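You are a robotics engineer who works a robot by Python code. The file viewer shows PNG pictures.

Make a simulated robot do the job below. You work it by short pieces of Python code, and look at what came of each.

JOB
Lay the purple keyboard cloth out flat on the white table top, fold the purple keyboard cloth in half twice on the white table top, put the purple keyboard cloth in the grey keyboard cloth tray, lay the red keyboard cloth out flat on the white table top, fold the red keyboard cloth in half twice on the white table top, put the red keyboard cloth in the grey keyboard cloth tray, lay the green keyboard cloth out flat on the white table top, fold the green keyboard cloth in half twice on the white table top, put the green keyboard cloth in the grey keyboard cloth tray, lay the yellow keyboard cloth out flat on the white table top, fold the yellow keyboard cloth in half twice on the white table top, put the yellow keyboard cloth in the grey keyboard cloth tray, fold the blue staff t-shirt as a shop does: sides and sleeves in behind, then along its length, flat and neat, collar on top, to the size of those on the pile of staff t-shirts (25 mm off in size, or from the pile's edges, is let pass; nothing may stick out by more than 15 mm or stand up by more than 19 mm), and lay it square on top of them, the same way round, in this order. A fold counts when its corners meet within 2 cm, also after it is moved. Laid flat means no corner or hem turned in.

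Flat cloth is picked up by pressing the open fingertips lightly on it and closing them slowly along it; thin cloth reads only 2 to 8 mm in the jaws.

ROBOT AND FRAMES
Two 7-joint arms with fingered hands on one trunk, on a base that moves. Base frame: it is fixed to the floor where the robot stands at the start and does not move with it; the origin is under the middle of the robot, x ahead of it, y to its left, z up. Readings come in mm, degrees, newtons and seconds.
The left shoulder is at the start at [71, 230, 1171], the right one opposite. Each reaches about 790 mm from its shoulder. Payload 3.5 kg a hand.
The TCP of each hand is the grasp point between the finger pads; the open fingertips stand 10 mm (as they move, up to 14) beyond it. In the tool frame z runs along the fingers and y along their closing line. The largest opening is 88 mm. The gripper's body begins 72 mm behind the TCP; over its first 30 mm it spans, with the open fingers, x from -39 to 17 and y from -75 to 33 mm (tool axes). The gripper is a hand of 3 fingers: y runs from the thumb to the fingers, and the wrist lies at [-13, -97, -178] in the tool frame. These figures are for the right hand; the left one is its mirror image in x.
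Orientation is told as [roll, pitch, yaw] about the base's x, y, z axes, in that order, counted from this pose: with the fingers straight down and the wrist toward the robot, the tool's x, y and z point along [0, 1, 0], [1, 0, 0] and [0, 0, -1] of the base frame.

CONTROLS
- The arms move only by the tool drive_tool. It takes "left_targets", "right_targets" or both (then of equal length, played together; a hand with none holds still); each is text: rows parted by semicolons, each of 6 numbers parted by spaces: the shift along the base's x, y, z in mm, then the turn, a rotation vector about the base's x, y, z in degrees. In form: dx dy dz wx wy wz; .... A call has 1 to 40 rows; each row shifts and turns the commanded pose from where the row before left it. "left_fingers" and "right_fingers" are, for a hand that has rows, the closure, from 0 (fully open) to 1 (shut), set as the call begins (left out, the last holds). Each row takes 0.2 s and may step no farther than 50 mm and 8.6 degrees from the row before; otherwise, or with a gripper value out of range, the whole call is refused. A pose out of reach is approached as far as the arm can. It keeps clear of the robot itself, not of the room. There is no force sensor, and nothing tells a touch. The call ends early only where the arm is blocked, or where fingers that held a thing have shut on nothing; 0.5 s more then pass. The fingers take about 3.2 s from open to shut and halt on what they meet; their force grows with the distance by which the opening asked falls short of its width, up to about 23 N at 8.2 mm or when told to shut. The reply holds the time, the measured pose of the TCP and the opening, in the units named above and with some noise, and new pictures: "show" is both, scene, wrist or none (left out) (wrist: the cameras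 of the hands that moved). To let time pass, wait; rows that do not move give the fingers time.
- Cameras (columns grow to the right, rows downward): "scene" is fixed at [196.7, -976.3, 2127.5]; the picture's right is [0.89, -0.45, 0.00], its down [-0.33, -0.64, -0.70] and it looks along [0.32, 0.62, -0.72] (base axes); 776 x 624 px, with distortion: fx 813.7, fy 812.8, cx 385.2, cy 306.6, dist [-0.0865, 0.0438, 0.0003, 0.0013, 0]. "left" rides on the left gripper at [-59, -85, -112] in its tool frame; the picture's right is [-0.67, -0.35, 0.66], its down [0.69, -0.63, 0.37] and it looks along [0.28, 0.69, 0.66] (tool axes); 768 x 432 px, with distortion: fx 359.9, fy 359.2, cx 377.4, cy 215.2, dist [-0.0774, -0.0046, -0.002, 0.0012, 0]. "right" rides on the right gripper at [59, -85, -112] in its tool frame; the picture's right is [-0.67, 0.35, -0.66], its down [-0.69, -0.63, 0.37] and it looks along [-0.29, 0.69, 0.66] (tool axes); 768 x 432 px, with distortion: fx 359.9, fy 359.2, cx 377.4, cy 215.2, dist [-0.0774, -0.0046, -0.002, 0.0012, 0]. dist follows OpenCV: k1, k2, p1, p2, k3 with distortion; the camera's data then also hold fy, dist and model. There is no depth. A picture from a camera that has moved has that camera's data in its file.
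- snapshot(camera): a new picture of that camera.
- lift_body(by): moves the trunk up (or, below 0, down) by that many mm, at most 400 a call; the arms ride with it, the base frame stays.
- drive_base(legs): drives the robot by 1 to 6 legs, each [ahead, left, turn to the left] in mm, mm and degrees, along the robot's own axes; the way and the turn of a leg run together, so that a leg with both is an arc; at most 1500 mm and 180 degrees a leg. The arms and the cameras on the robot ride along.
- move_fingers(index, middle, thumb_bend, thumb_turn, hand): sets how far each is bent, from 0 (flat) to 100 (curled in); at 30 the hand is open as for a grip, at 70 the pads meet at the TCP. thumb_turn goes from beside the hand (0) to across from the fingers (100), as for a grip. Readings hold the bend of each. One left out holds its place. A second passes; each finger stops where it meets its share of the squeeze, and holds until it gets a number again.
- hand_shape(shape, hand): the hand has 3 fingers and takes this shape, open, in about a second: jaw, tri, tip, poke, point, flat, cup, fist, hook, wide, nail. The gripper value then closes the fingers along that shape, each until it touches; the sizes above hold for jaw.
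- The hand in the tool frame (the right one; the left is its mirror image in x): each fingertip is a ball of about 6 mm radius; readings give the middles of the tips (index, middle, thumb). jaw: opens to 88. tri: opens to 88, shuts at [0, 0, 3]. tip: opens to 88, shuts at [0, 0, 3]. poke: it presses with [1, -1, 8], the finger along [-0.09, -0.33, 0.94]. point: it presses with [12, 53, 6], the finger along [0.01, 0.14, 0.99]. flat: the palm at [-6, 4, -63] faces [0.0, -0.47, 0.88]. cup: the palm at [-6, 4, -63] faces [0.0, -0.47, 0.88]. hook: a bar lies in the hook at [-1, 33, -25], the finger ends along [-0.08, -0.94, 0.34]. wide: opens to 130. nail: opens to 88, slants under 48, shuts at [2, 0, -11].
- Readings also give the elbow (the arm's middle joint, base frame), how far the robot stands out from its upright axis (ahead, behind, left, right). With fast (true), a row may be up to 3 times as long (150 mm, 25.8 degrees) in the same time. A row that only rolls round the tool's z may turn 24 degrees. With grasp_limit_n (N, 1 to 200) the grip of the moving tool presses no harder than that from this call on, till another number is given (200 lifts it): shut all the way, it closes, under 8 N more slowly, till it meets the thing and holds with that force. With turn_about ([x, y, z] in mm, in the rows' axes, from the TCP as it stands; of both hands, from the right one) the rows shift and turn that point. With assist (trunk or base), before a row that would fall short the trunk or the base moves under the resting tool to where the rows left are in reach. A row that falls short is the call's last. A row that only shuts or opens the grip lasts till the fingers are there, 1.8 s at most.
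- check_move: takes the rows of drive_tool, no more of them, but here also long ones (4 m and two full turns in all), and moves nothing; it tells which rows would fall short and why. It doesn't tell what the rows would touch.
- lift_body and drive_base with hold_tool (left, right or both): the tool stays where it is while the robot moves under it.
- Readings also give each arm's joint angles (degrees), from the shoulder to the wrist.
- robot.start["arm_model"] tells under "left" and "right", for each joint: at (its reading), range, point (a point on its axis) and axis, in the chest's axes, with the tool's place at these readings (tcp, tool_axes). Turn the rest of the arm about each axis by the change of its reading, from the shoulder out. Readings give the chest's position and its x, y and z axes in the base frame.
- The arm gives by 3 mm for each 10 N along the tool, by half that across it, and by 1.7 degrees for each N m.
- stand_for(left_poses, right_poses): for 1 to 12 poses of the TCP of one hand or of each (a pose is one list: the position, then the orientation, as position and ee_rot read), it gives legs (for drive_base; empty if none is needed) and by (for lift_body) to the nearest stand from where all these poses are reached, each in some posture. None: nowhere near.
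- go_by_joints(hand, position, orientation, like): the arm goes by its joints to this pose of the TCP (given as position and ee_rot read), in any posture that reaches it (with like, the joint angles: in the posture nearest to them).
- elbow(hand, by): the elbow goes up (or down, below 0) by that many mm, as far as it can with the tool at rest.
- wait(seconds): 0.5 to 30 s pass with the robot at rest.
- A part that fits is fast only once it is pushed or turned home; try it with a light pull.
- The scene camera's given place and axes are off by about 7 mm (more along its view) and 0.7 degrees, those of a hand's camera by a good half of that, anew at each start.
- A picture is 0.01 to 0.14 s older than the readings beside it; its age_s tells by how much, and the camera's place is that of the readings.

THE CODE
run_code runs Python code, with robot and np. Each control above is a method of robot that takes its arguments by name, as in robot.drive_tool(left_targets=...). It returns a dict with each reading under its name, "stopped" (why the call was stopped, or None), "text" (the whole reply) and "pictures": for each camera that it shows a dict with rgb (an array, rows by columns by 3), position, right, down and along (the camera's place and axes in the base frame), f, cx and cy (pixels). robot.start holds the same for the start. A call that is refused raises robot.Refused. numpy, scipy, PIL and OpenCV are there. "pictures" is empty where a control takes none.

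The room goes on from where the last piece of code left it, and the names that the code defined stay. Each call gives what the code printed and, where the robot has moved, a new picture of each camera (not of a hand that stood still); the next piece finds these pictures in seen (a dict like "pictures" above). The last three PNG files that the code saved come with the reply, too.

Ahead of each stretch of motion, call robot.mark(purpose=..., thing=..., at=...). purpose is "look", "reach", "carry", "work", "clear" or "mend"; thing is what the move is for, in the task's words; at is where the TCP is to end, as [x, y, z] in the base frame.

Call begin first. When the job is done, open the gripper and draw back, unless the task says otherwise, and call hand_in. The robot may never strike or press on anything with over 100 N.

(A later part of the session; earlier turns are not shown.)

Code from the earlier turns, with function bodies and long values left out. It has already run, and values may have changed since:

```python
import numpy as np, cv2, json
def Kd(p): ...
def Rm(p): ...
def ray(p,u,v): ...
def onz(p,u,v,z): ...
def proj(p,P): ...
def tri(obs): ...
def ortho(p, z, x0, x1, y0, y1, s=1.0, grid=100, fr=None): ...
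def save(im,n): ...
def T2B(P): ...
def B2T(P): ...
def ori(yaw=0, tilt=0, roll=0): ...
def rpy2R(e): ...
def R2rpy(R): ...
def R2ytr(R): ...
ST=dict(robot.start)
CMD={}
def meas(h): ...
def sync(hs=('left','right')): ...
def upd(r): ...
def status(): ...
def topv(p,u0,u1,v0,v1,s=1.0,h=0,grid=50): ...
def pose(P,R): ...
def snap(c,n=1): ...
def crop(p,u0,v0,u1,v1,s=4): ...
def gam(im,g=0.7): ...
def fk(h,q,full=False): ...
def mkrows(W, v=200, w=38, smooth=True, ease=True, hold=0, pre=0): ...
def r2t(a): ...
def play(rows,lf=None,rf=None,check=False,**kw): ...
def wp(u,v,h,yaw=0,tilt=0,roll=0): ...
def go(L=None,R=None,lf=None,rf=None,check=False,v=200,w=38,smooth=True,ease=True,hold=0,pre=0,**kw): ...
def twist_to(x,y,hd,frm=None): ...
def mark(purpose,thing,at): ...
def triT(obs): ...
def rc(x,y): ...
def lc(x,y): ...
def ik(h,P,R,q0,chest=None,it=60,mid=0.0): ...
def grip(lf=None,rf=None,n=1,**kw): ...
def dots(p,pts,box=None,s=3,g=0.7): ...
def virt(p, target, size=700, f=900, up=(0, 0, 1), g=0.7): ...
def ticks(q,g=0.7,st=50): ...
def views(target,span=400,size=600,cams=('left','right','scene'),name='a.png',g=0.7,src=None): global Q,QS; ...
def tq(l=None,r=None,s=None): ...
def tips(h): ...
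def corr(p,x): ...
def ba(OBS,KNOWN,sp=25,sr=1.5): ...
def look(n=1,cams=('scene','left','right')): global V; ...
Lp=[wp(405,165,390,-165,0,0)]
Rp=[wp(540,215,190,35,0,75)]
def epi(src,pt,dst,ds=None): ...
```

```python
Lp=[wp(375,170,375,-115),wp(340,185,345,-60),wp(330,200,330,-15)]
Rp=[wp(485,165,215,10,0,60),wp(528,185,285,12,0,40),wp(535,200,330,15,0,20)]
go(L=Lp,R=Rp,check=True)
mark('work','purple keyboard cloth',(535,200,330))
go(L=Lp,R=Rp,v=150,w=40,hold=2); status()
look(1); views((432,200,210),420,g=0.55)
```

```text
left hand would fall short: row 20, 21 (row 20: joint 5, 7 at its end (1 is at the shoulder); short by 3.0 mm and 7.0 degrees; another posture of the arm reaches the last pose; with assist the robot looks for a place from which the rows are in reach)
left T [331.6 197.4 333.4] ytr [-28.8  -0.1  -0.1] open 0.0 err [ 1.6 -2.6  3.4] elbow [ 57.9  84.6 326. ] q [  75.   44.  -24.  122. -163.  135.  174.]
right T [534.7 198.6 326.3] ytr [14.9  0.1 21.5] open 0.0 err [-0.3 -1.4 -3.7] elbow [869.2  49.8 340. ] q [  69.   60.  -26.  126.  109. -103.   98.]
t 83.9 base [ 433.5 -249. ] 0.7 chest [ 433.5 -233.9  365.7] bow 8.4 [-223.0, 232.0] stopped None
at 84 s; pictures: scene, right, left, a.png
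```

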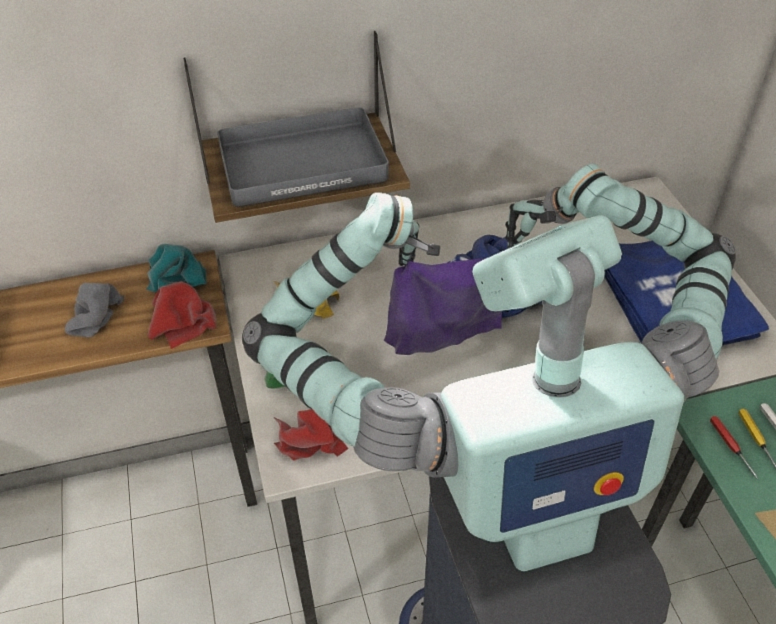

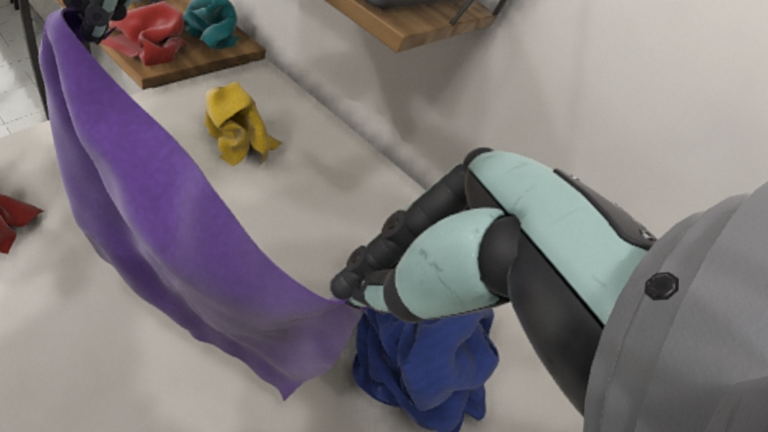

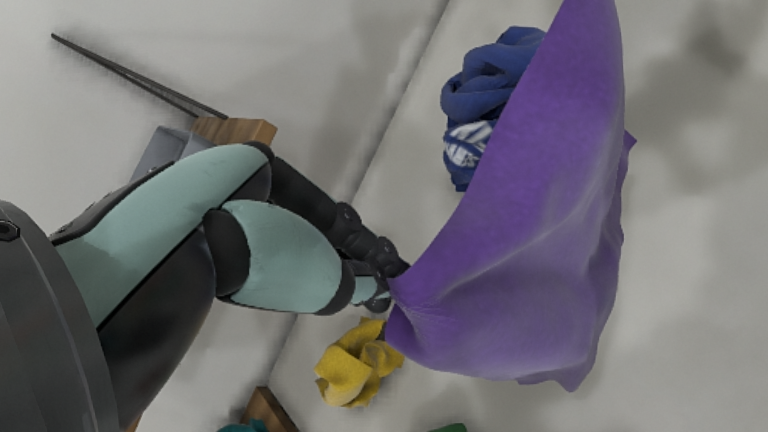

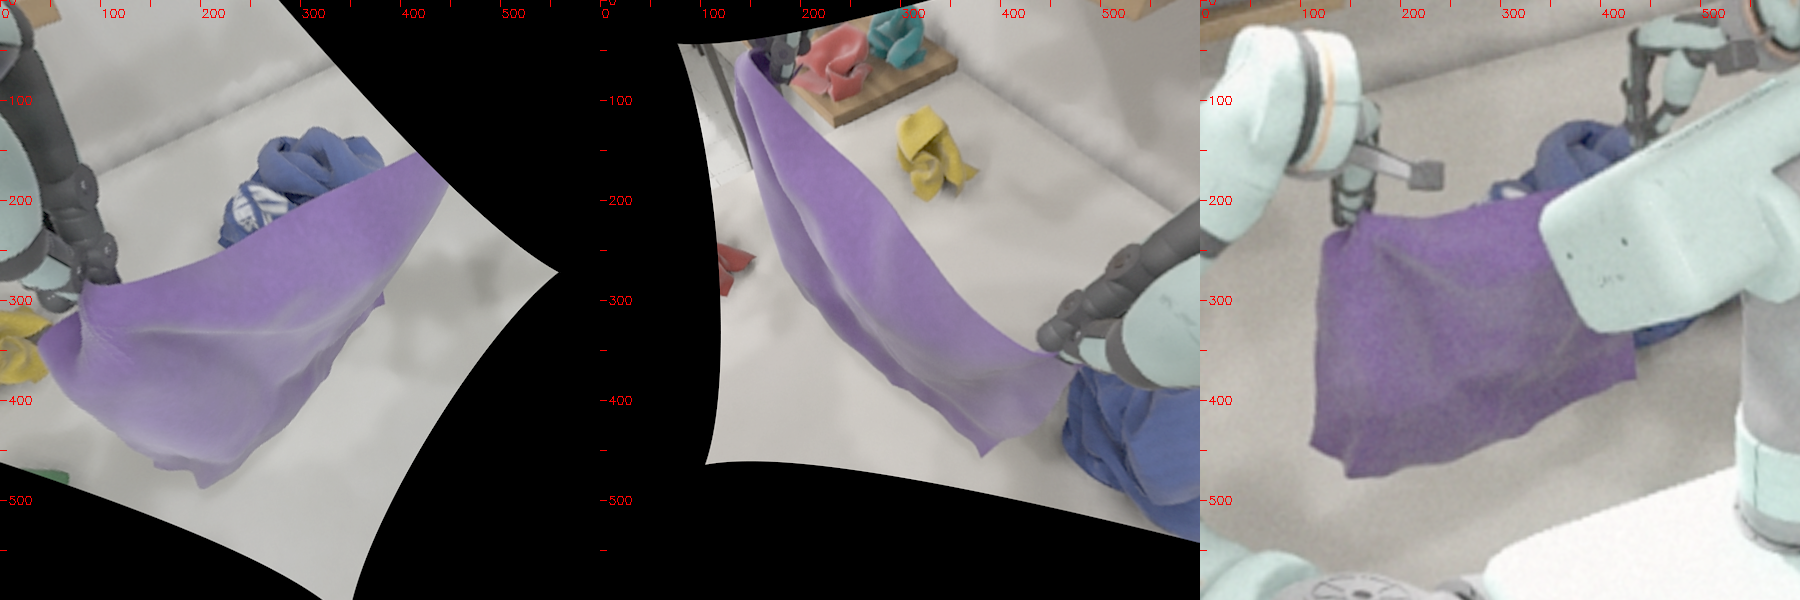

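```python
def go(L=None,R=None,lf=None,rf=None,check=False,v=200,w=38,smooth=True,ease=True,hold=0,pre=0,force=False,**kw):
    W={}
    if L is not None: W['left']=L if isinstance(L,list) else [L]
    if R is not None: W['right']=R if isinstance(R,list) else [R]
    rows=mkrows(W,v,w,smooth,ease,hold,pre)
    r=robot.check_move(**{h+'_targets':r2t(rows[h][:40]) for h in rows})
    ok='every row is in reach' in r['text']
    if check or not ok: print(len(rows[list(rows)[0]]),'rows:','\n'.join(l for l in r['text'].split('\n') if 'fingertips' not in l))
    if check: return ok
    if not ok and not force: raise RuntimeError('not in reach')
    return play(rows,lf,rf,False,**kw)
sync()
path=[(345,280),(300,228),(200,125),(115,50),(65,16)]
Lp=[wp(285,v_,h_,y_) for (v_,h_),y_ in zip(path,[-45,-45,-45,-45,-45])]
Rp=[wp(497,v_,h_+2,15,0,15) for (v_,h_) in path]
go(L=Lp,R=Rp,check=True)
```

```text
19 rows: left hand would fall short: row 18 (row 18: joint 5, 7 at its end (1 is at the shoulder); short by 21.0 mm and 0.0 degrees; another posture of the arm reaches the last pose; with assist the robot looks for a place from which the rows are in reach)
at 85 s; pictures: scene
```

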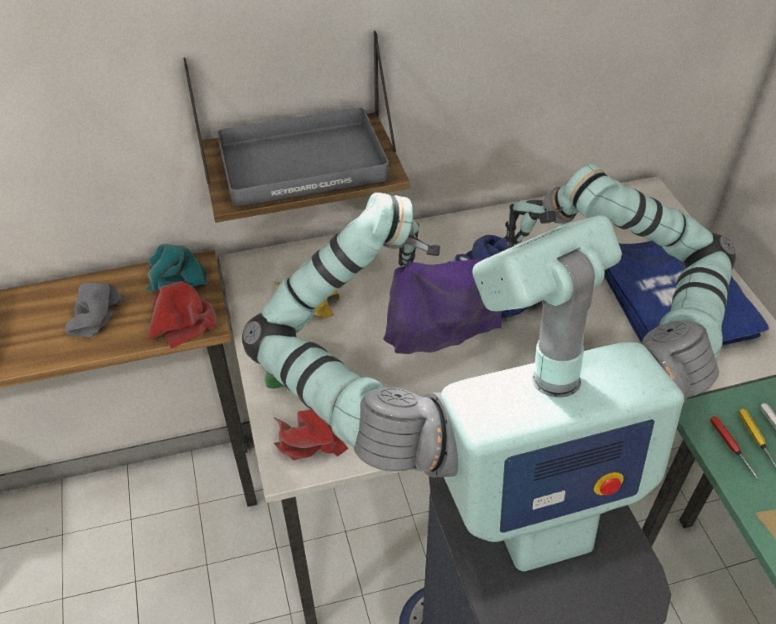

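```python
for ys,tl in [([-45,-45,-50,-55,-60],0),([-45,-50,-60,-65,-70],0),([-45,-50,-60,-70,-80],0),([-45,-45,-45,-45,-45],-10),([-45,-45,-45,-45,-45],10)]:
    Lp=[wp(285,v_,h_,y_,tl) for (v_,h_),y_ in zip(path,ys)]
    print(ys,tl,end=' '); go(L=Lp,R=Rp,check=True)
```

```text
[-45, -45, -50, -55, -60] 0 19 rows: every row is in reach
[-45, -50, -60, -65, -70] 0 19 rows: every row is in reach
[-45, -50, -60, -70, -80] 0 19 rows: every row is in reach
[-45, -45, -45, -45, -45] -10 19 rows: left hand would fall short: row 18, 19 (row 18: joint 5, 7 at its end (1 is at the shoulder); short by 21.0 mm and 0.0 degrees; another posture of the arm reaches the last pose; with assist the robot looks for a place from which the rows are in reach)
[-45, -45, -45, -45, -45] 10 19 rows: left hand would fall short: row 19 (row 19: joint 5 at its end (1 is at the shoulder); short by 15.0 mm and 0.0 degrees; another posture of the arm reaches the last pose; with assist the robot looks for a place from which the rows are in reach)
at 85 s; pictures: scene
```

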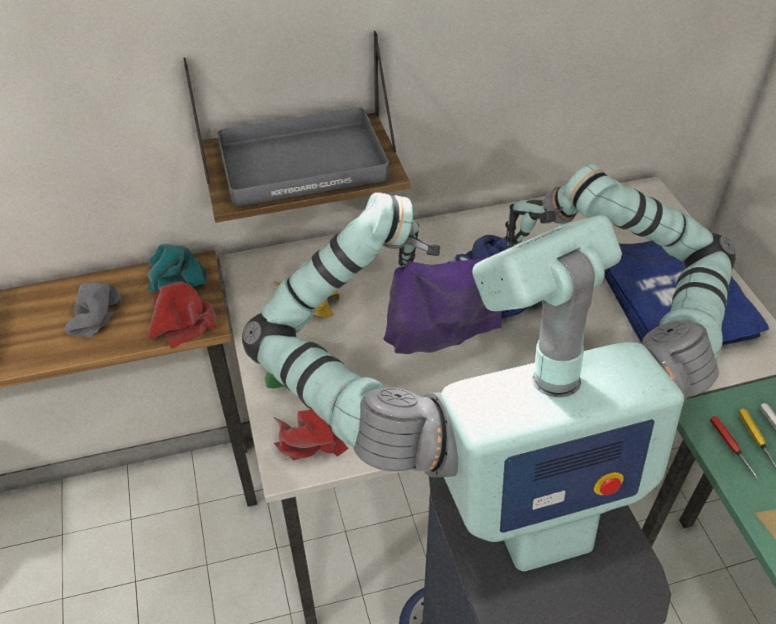

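```python
Lp=[wp(285,v_,h_,y_) for (v_,h_),y_ in zip(path,[-45,-45,-50,-55,-60])]
mark('work','purple keyboard cloth',(497,65,18))
go(L=Lp,R=Rp,v=170); status()
look(1); views((390,170,0),420,g=0.55)
```

```text
left T [285.3  65.3  15.7] ytr [-59.7  -0.   -0.1] open 0.0 err [ 0.3  0.3 -0.3] elbow [  -9.  -167.4  138. ] q [   8.   45.  -27.  135. -157.   82.  147.]
right T [496.2  64.4  18.6] ytr [14.7 -0.1 15.4] open 0.0 err [-0.8 -0.6  0.6] elbow [847.1 -98.9 131. ] q [ 21.  42. -54. 138.  36. -91.  93.]
t 89.4 base [ 433.5 -249. ] 0.7 chest [ 433.2 -235.9  366.1] bow 8.3 [-223.0, 232.0] stopped None
at 89 s; pictures: scene, right, left, a.png
```

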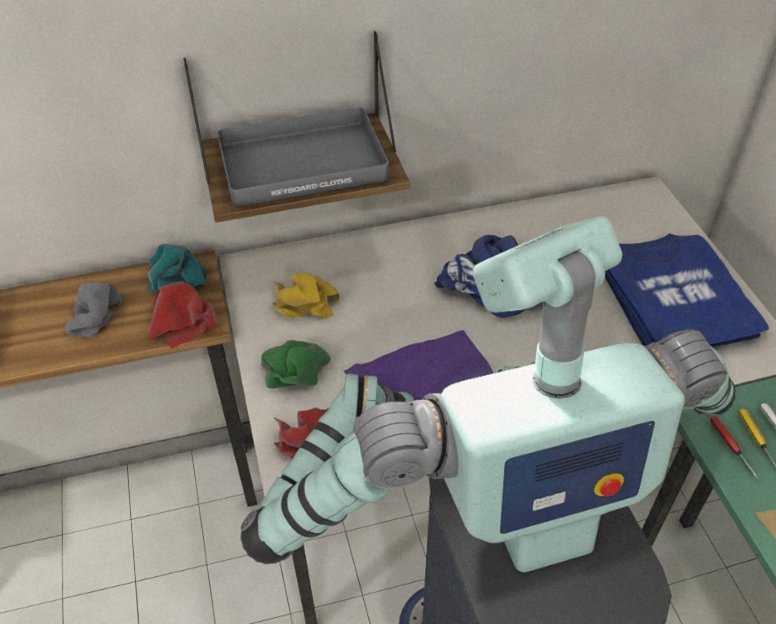

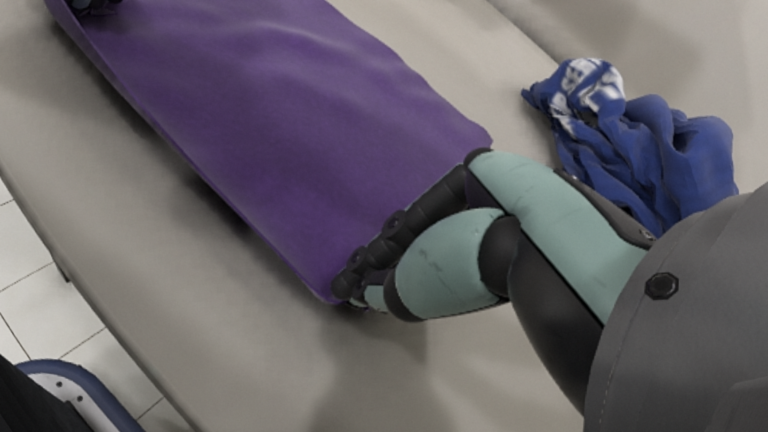

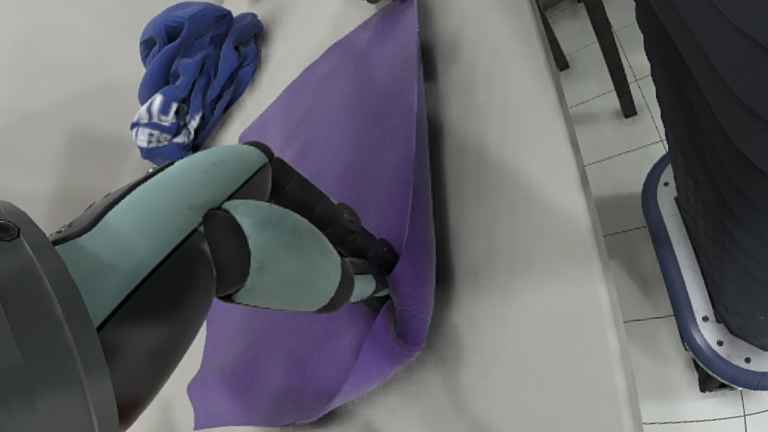

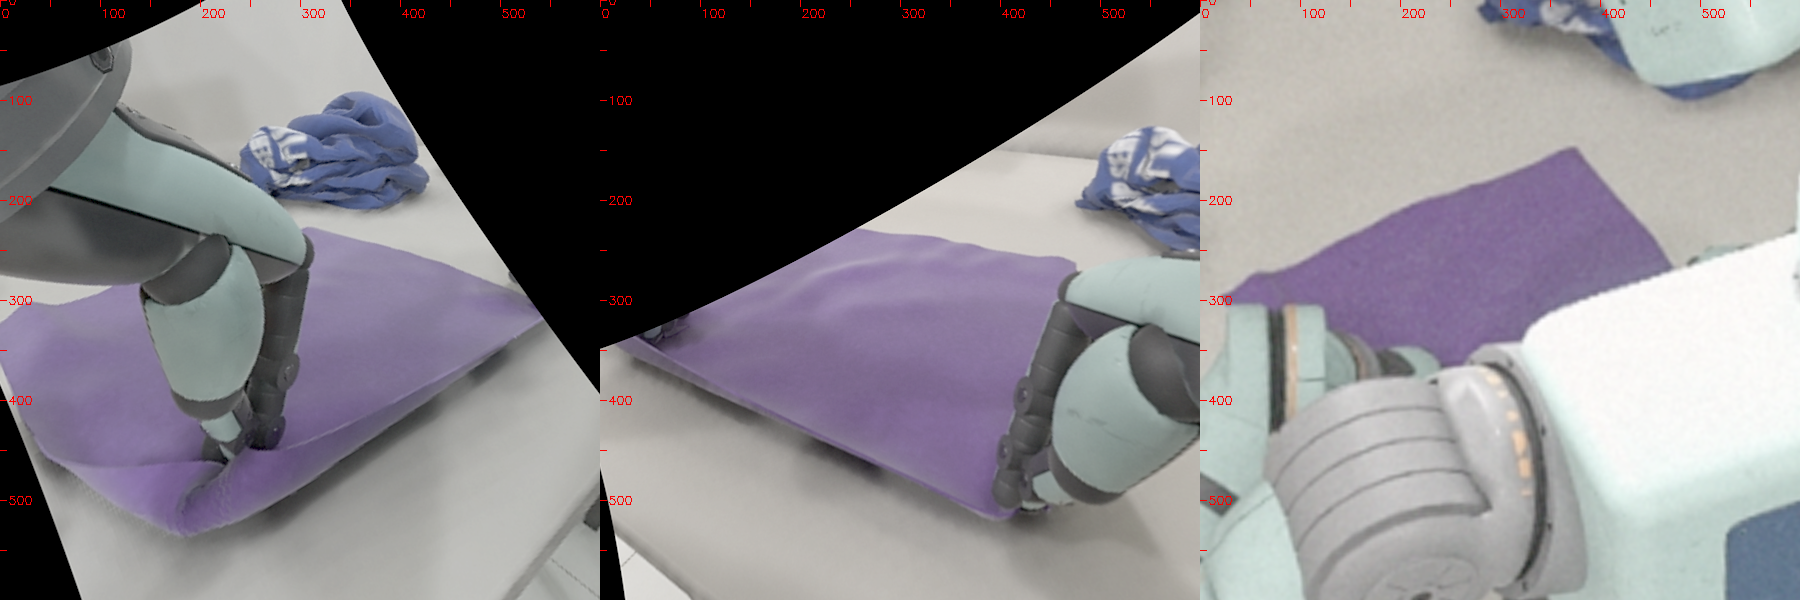

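```python
go(L=wp(258,50,18,-62),v=100)
mark('clear','purple keyboard cloth',(540,70,170))
grip(lf=0.6,rf=0.6)
go(L=[wp(250,45,50,-64),wp(260,90,190,-70)],R=[wp(505,60,50,15,0,10),wp(540,90,190,35,0,0)]); status()
look(2)
def tops(u0=200,u1=560,v0=0,v1=340,s=2.0,h=0,cams=('left','right'),name='a.png',g=0.6):
    save(np.hstack([gam(topv(V[c],u0,u1,v0,v1,s,h),g) for c in cams]),name)
tops()
```

```text
6 rows: right hand would fall short: row 2, 3, 4, 5, 6 (row 2: joint 4 at its end (1 is at the shoulder); short by 9.0 mm and 1.0 degrees; another posture of the arm reaches the last pose; with assist the robot looks for a place from which the rows are in reach)
Traceback (most recent call last):
  File "code40", line 5, in <module>
    go(L=[wp(250,45,50,-64),wp(260,90,190,-70)],R=[wp(505,60,50,15,0,10),wp(540,90,190,35,0,0)]); status()
    ~~^^^^^^^^^^^^^^^^^^^^^^^^^^^^^^^^^^^^^^^^^^^^^^^^^^^^^^^^^^^^^^^^^^^^^^^^^^^^^^^^^^^^^^^^^^
  File "code37", line 11, in go
    if not ok and not force: raise RuntimeError('not in reach')
                             ^^^^^^^^^^^^^^^^^^^^^^^^^^^^^^^^^^
RuntimeError: not in reach
at 92 s; pictures: scene, right, left
```

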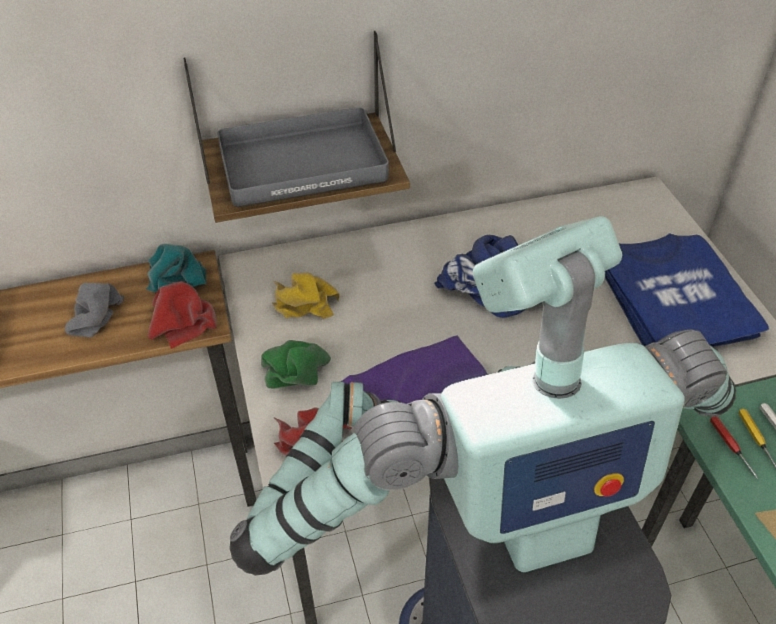

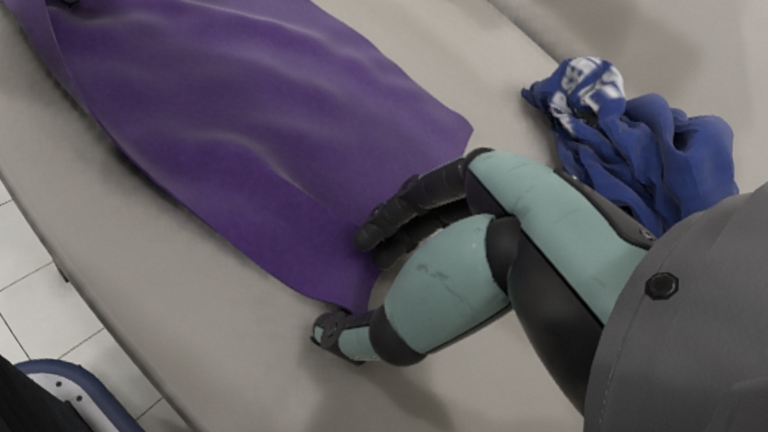

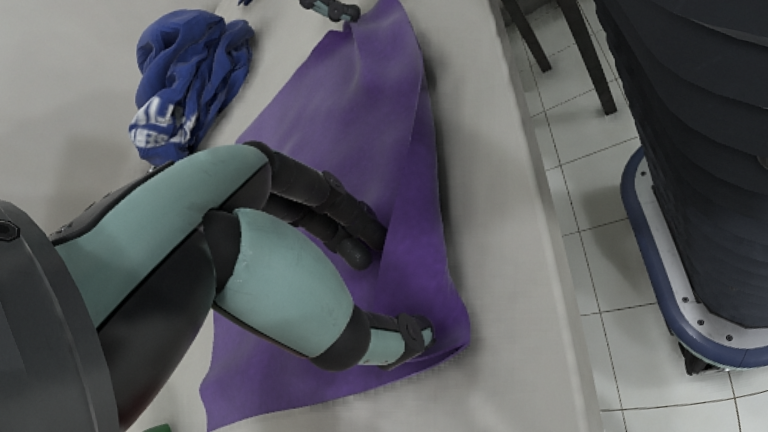

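```python
Lp=[wp(256,25,24,-64),wp(256,25,70,-68),wp(260,100,190,-70)]; Rp=[wp(505,72,45,25,0,10),wp(520,90,85,35,0,5),wp(550,130,190,45,0,0)]
go(L=Lp,R=Rp,v=150); status()
look(2)
def tops(u0=200,u1=560,v0=0,v1=340,s=2.0,h=0,cams=('left','right'),name='a.png',g=0.6):
    save(np.hstack([gam(topv(V[c],u0,u1,v0,v1,s,h),g) for c in cams]),name)
tops(180,540,-20,320)
```

```text
9 rows: left hand would fall short: row 4, 5 (row 4: joint 4, 5 at its end (1 is at the shoulder); short by 20.0 mm and 1.0 degrees; another posture of the arm reaches the last pose; with assist the robot looks for a place from which the rows are in reach)
Traceback (most recent call last):
  File "code41", line 3, in <module>
    go(L=Lp,R=Rp,v=150); status()
    ~~^^^^^^^^^^^^^^^^^
  File "code37", line 11, in go
    if not ok and not force: raise RuntimeError('not in reach')
                             ^^^^^^^^^^^^^^^^^^^^^^^^^^^^^^^^^^
RuntimeError: not in reach
at 92 s; pictures: scene
```

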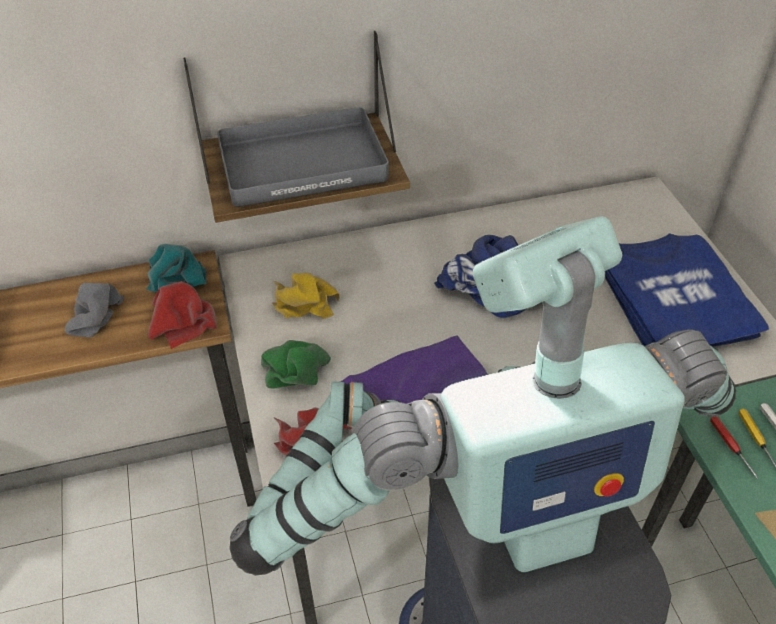

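```python
Lp=[wp(254,30,24,-72),wp(254,38,65,-84),wp(260,110,190,-80)]
go(L=Lp,R=Rp,v=150); status()
look(2)
def tops(u0=200,u1=560,v0=0,v1=340,s=2.0,h=0,cams=('left','right'),name='a.png',g=0.6):
    save(np.hstack([gam(topv(V[c],u0,u1,v0,v1,s,h),g) for c in cams]),name)
tops(180,540,-20,320)
```

```text
left T [260.3 110.3 190.2] ytr [-80.1  -0.3   0. ] open 36.1 err [0.3 0.3 0.2] elbow [-46.3 -47.5 246. ] q [  38.   60.  -16.  132. -118.   98.  132.]
right T [550.  130.8 190.2] ytr [45.  -0.1  0.4] open 35.4 err [-0.   0.8  0.2] elbow [899.6   7.1 298. ] q [ 54.  64. -38. 141.  90. -90.  64.]
t 94.7 base [ 433.5 -249. ] 0.7 chest [ 433.2 -234.8  365.9] bow 8.3 [-223.0, 232.0] stopped None
at 95 s; pictures: scene, right, left, a.png
```

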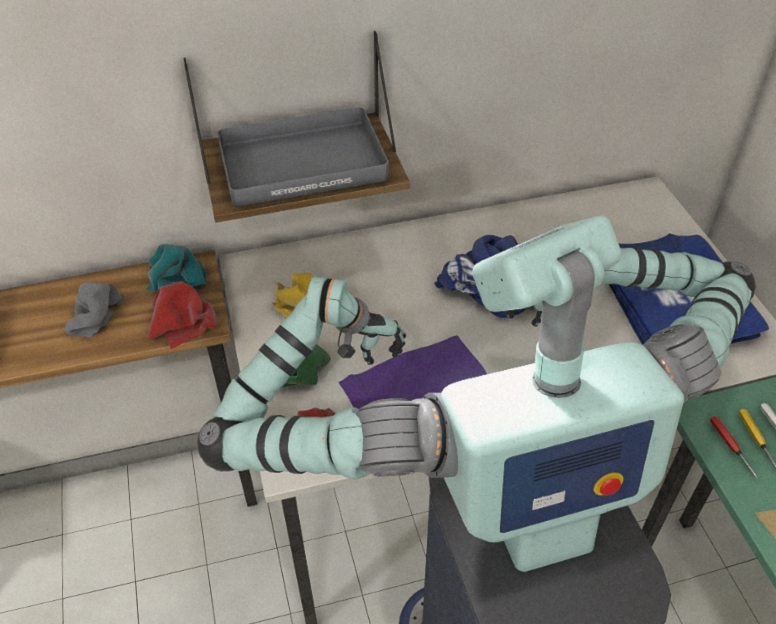

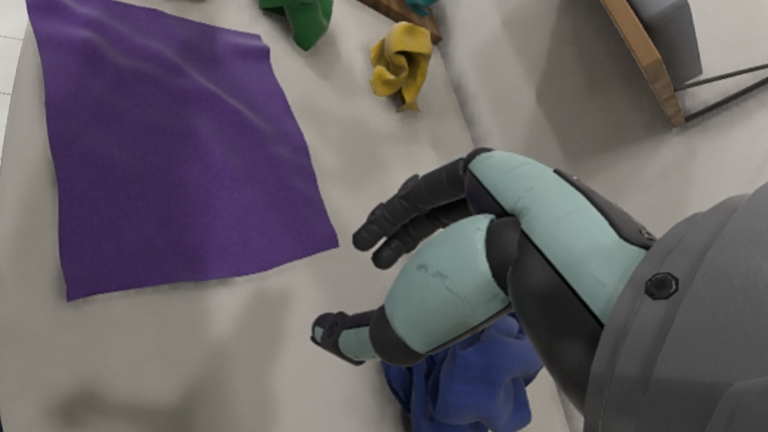

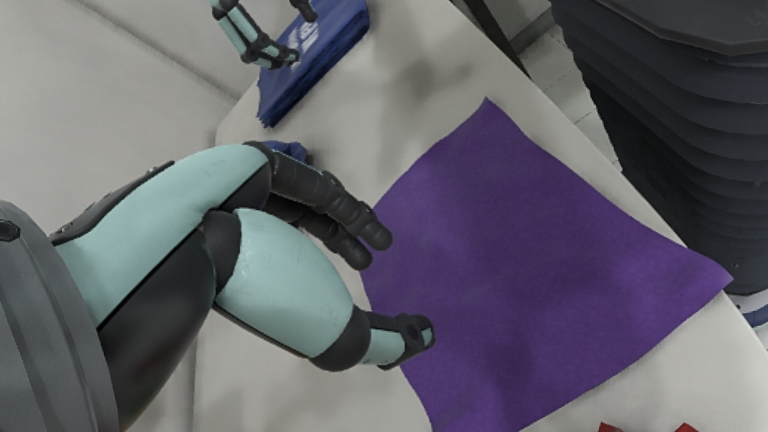

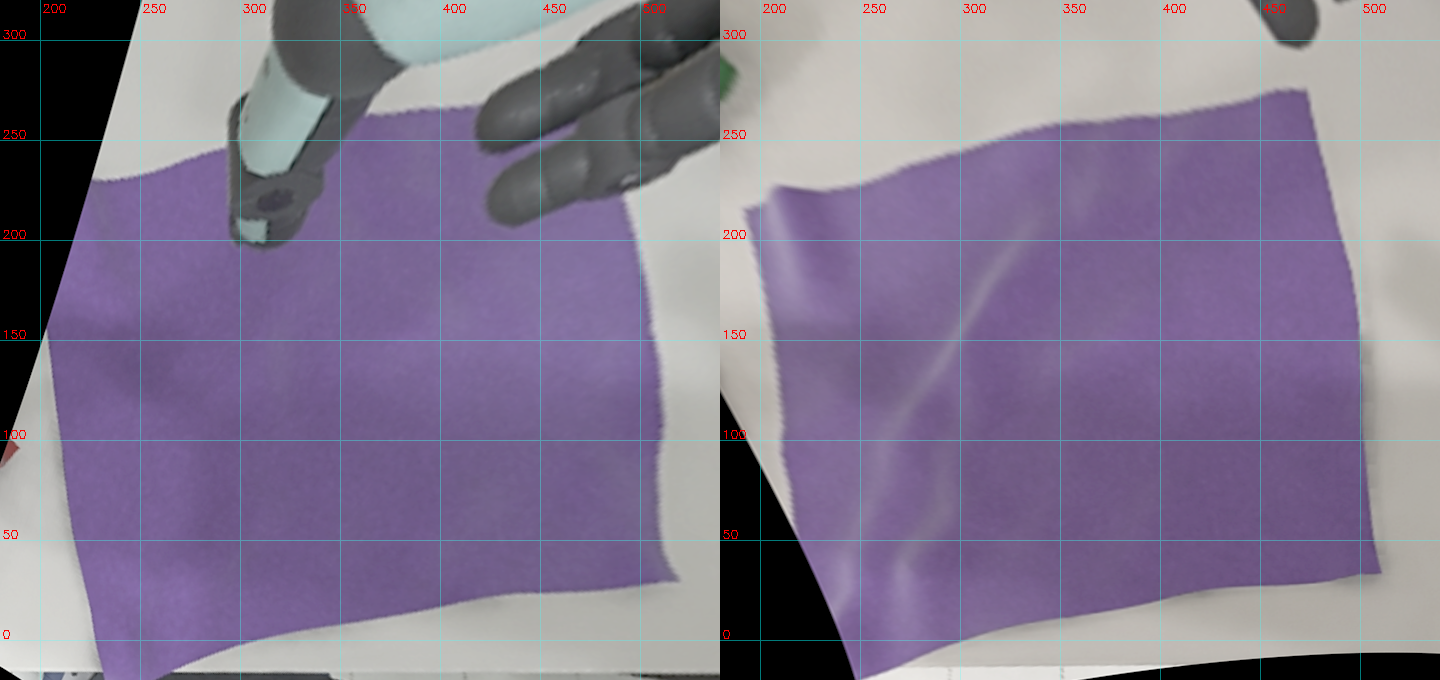

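```python
print(ST['left_fingertips'],ST['right_fingertips'])
mark('reach','purple keyboard cloth',(455,250,12))
Lp=[wp(230,170,110,-60),wp(222,200,35,-50)]; Rp=[wp(490,215,110,50),wp(455,248,35,55)]
go(L=Lp,R=Rp,lf=0.68,rf=0.68); status()
print(ST['left_fingertips'],ST['right_fingertips'])
look(1); tops(160,520,100,340)
```

```text
[[-4.7, 22.4, 2.7], [9.3, 22.6, 2.7], [-0.6, -25.0, 2.4]] [[4.6, 23.2, 3.1], [-8.9, 25.1, 4.1], [0.0, -23.8, 2.6]]
left T [222.  199.8  34.8] ytr [-50.   -0.3   0. ] open 27.2 err [ 0.  -0.2 -0.2] elbow [-16.9 -90.4 169. ] q [  24.   48.  -21.  113. -143.   79.  145.]
right T [454.4 248.4  34.2] ytr [54.6  0.1  0.2] open 26.2 err [-0.6  0.4 -0.8] elbow [781.8  42.8 192. ] q [ 52.  34. -50.  98.  70. -72.  28.]
t 96.6 base [ 433.5 -249. ] 0.7 chest [ 432.8 -234.5  365.6] bow 8.4 [-223.0, 232.0] stopped None
[[-5.1, 19.9, 3.8], [8.5, 19.7, 3.2], [0.0, -21.4, 2.3]] [[4.4, 18.7, 3.8], [-9.7, 20.0, 2.8], [-0.1, -21.3, 2.6]]
at 97 s; pictures: scene, right, left, a.png
```

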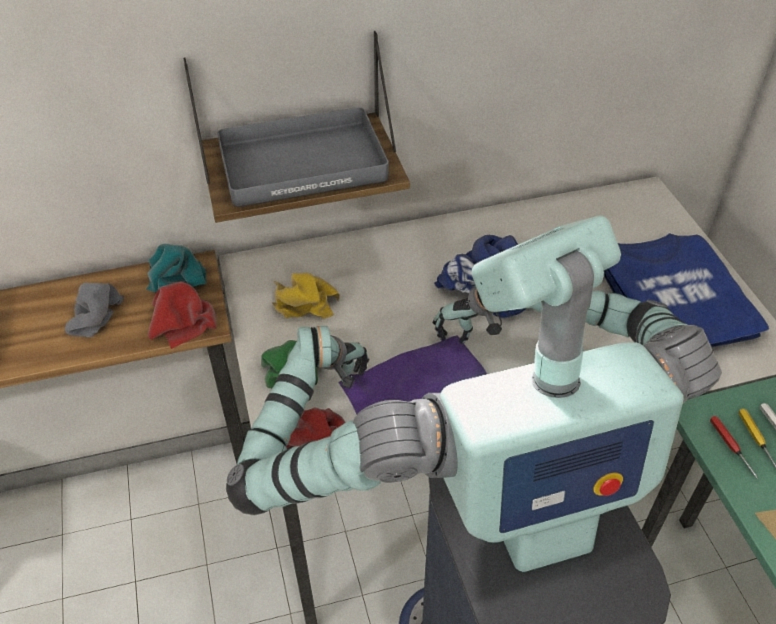

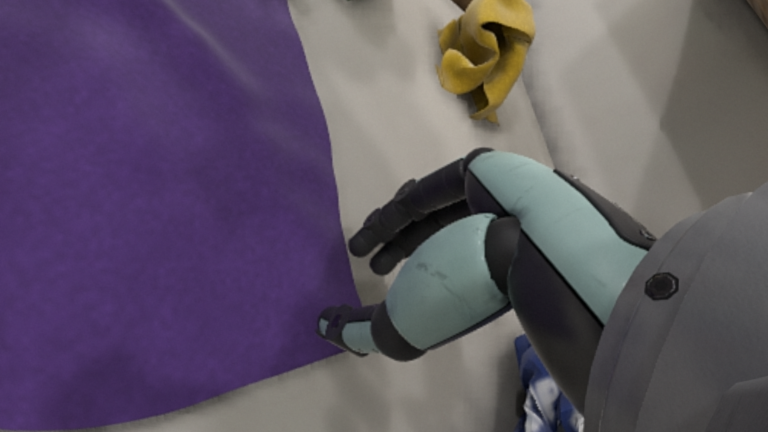

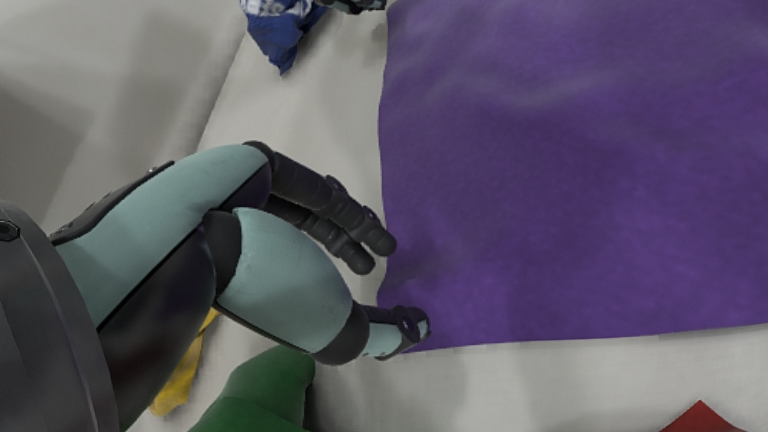

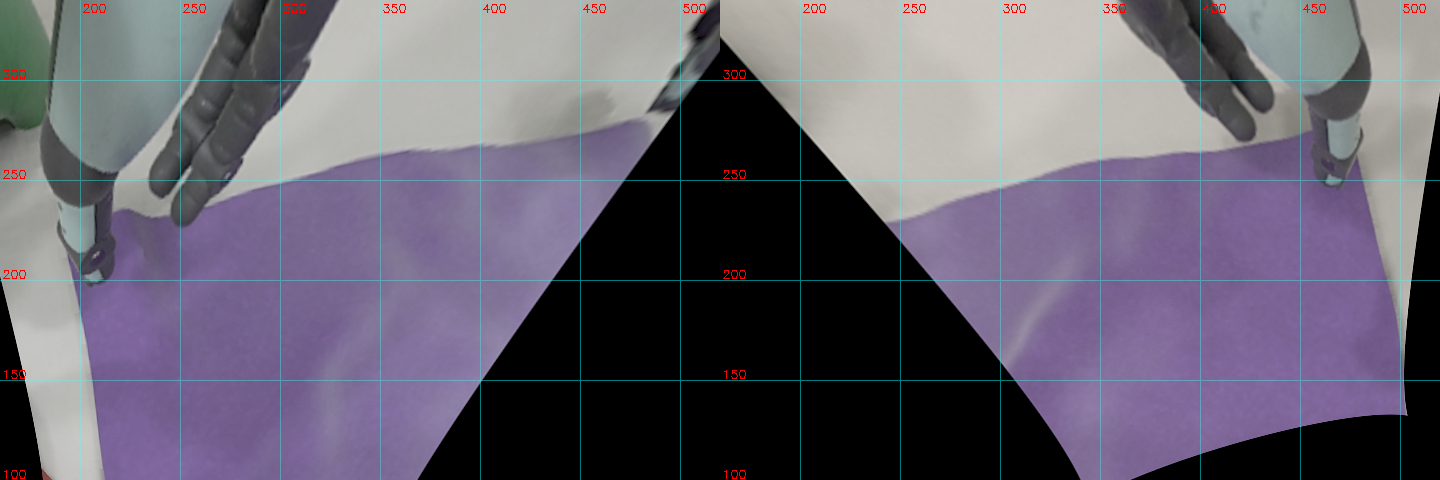

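```python
def at(h,du=0,dv=0,dh=0,H=None):
    p,R=CMD[h]; t=B2T(p)+[du,dv,dh]
    if H is not None: t[2]=H
    return (T2B(t),R)
mark('work','purple keyboard cloth',(463,283,9))
for H in (13,10,8):
    go(L=at('left',H=H),R=at('right',H=H),v=80)
    print(H,[ (round(B2T(meas(h)[0])[2],1), tips(h)[:,2]) for h in('left','right')],ST['left_opening'],ST['right_opening'])
look(1); tops(160,520,100,340)
```

```text
13 [(np.float64(12.5), array([ 8.6,  9.2, 10.3])), (np.float64(12.5), array([8.7, 9.7, 9.9]))] 27.2 26.2
10 [(np.float64(10.9), array([7. , 7.6, 8.7])), (np.float64(11.0), array([7.2, 8.2, 8.4]))] 27.3 26.2
8 [(np.float64(10.6), array([7.6, 7.4, 8.3])), (np.float64(10.7), array([7.4, 7.9, 7.7]))] 27.8 27.7
at 99 s; pictures: scene, right, left, a.png
```

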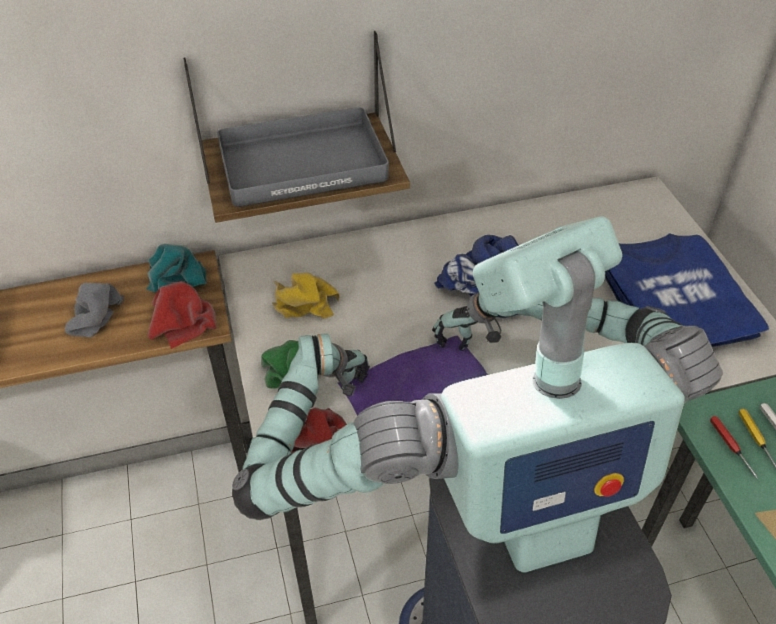

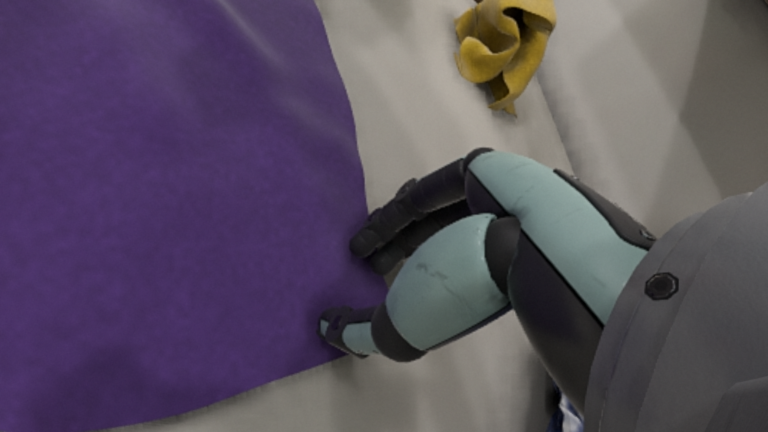

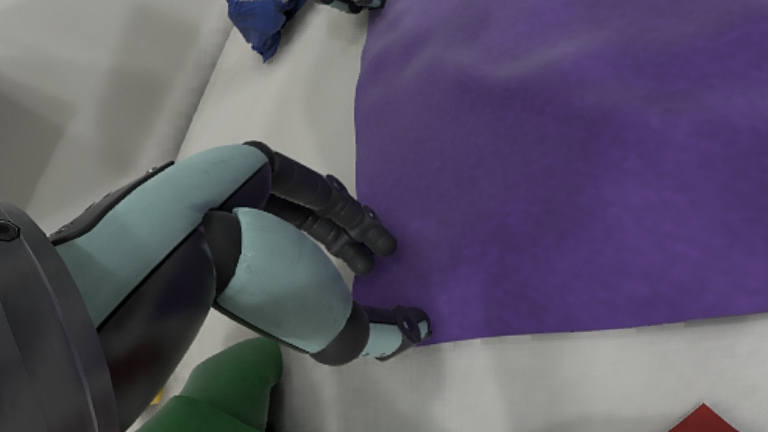

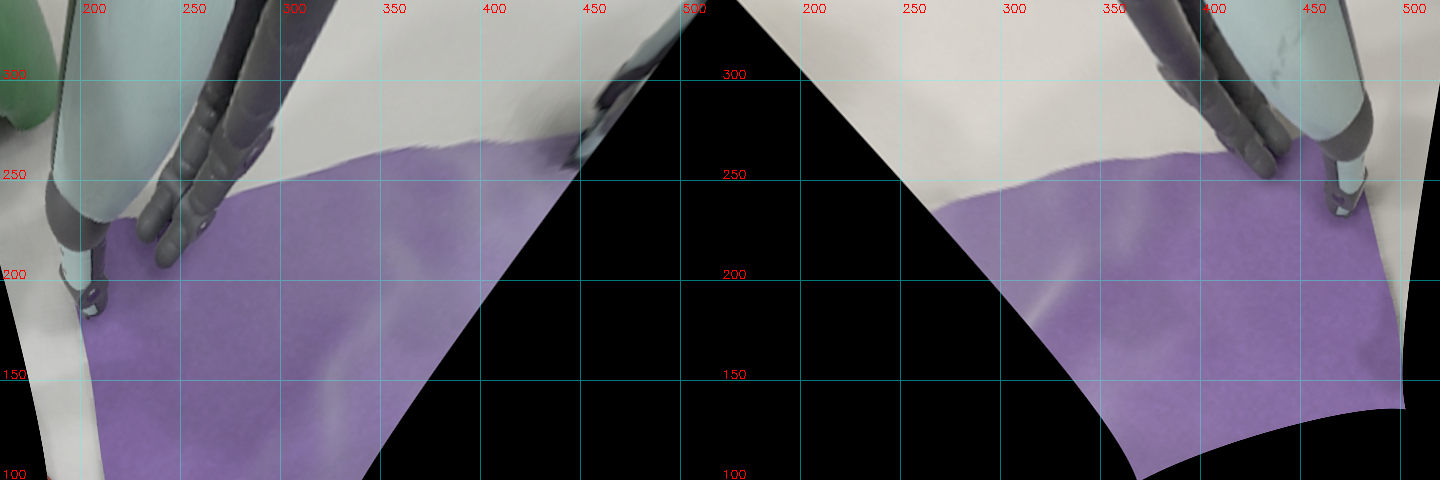

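```python
go(L=at('left',14,68,H=9),R=at('right',20,45,H=9),v=80)
go(L=at('left',H=30),R=at('right',H=30),v=80); status()
look(1); tops(160,560,0,360)
```

```text
left T [236.6 268.1  30.1] ytr [-50.   -0.3   0.1] open 29.6 err [0.6 0.1 0.1] elbow [ 16.6 -35.4 171. ] q [  35.   42.  -25.   97. -142.   78.  140.]
right T [475.1 293.5  29.8] ytr [55.   0.   0.2] open 29.0 err [ 0.1  0.5 -0.2] elbow [777.4  54.1 205. ] q [ 55.  34. -49.  87.  76. -67.  16.]
t 101.4 base [ 433.5 -249. ] 0.7 chest [ 433.  -234.1  365.5] bow 8.4 [-223.0, 232.0] stopped None
at 101 s; pictures: scene, right, left, a.png
```

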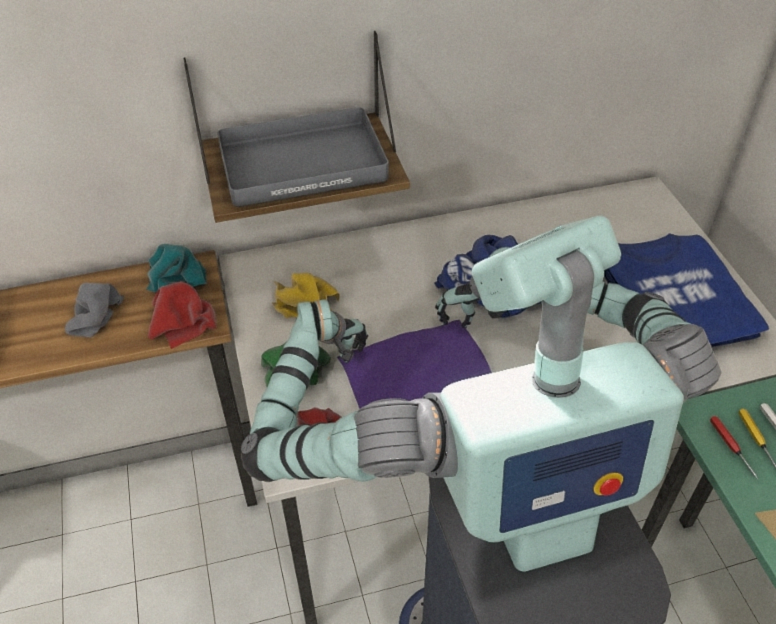

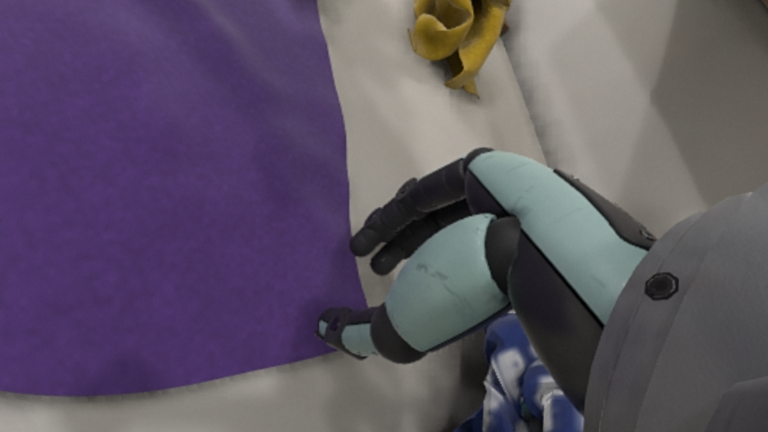

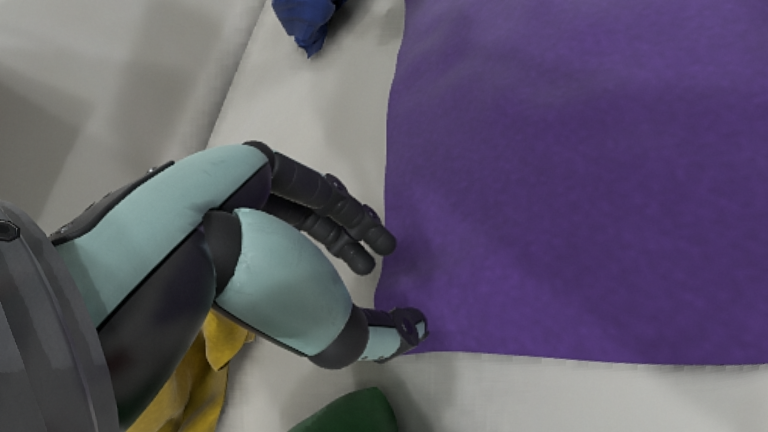

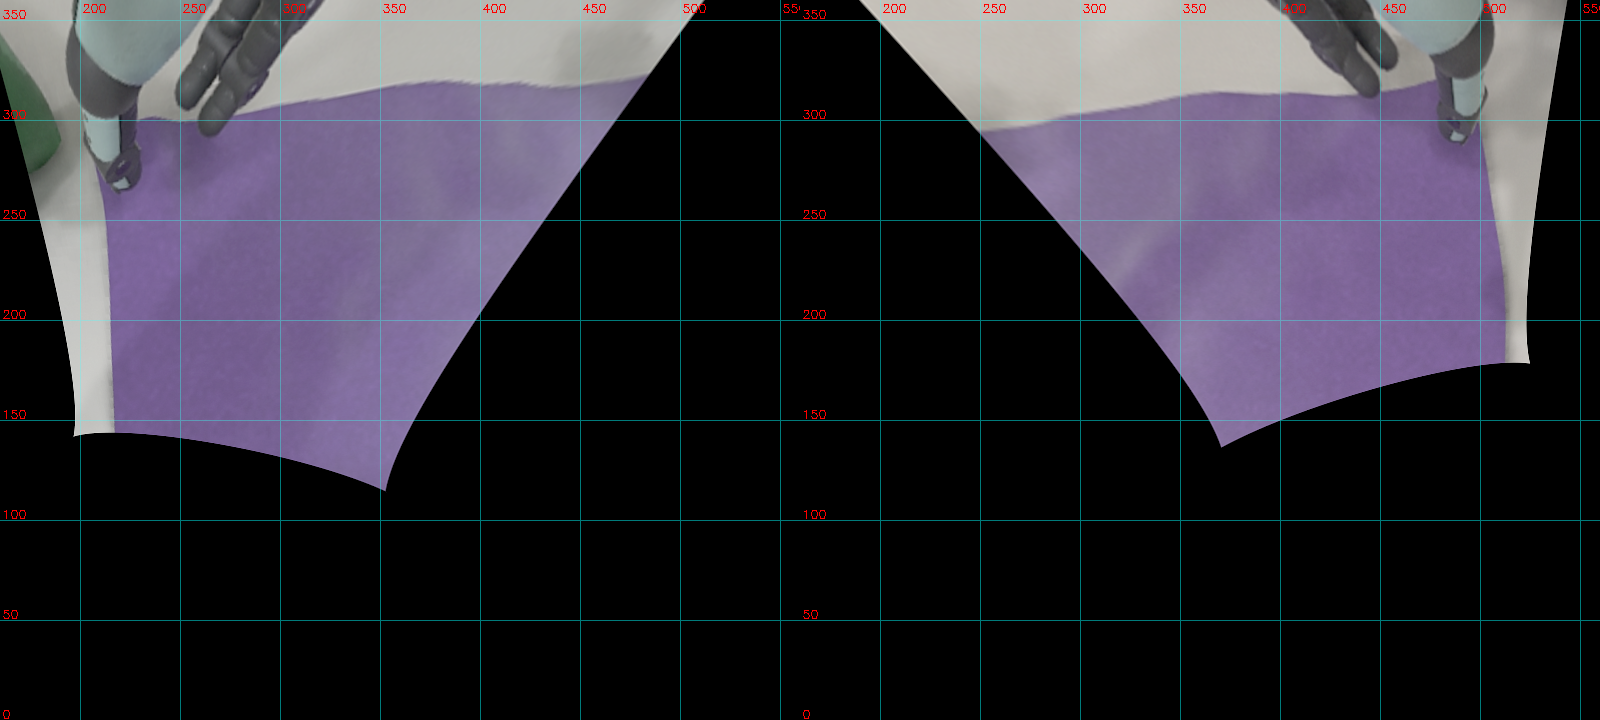

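```python
robot.wait(seconds=0.5)
mark('work','purple keyboard cloth, first fold',(497,110,16))
go(L=at('left',-2,1,H=9),R=at('right',0,1,H=9),v=80)
grip(lf=1,rf=1); print(ST['left_opening'],ST['right_opening'],tips('left'),tips('right'))
Lp=[wp(237,255,45,-50),wp(241,200,88,-55),wp(244,165,92,-58)]; Rp=[wp(477,280,45,55),wp(483,225,88,55),wp(487,192,92,55)]
go(L=Lp,R=Rp,v=130); status()
look(1); tops(160,560,0,360)
```

```text
0.6 0.0 [[247.3 273.7   7.1]
 [232.9 278.6   8.2]
 [240.7 273.9  11.3]] [[467.3 293.6   8.2]
 [478.9 302.7   6.7]
 [479.1 291.    8.3]]
left T [244.3 165.4  92.1] ytr [-58.1  -0.4   0. ] open 0.0 err [0.3 0.4 0.1] elbow [-30.3 -79.9 192. ] q [  27.   53.  -20.  124. -138.   87.  145.]
right T [487.3 193.1  91.5] ytr [55.   0.1  0.2] open 0.0 err [ 0.3  1.1 -0.5] elbow [833.3  31.1 220. ] q [ 51.  45. -48. 118.  76. -80.  40.]
t 107.3 base [ 433.5 -249. ] 0.7 chest [ 433.  -234.4  365.5] bow 8.4 [-223.0, 232.0] stopped None
at 108 s; pictures: scene, right, left, a.png
```

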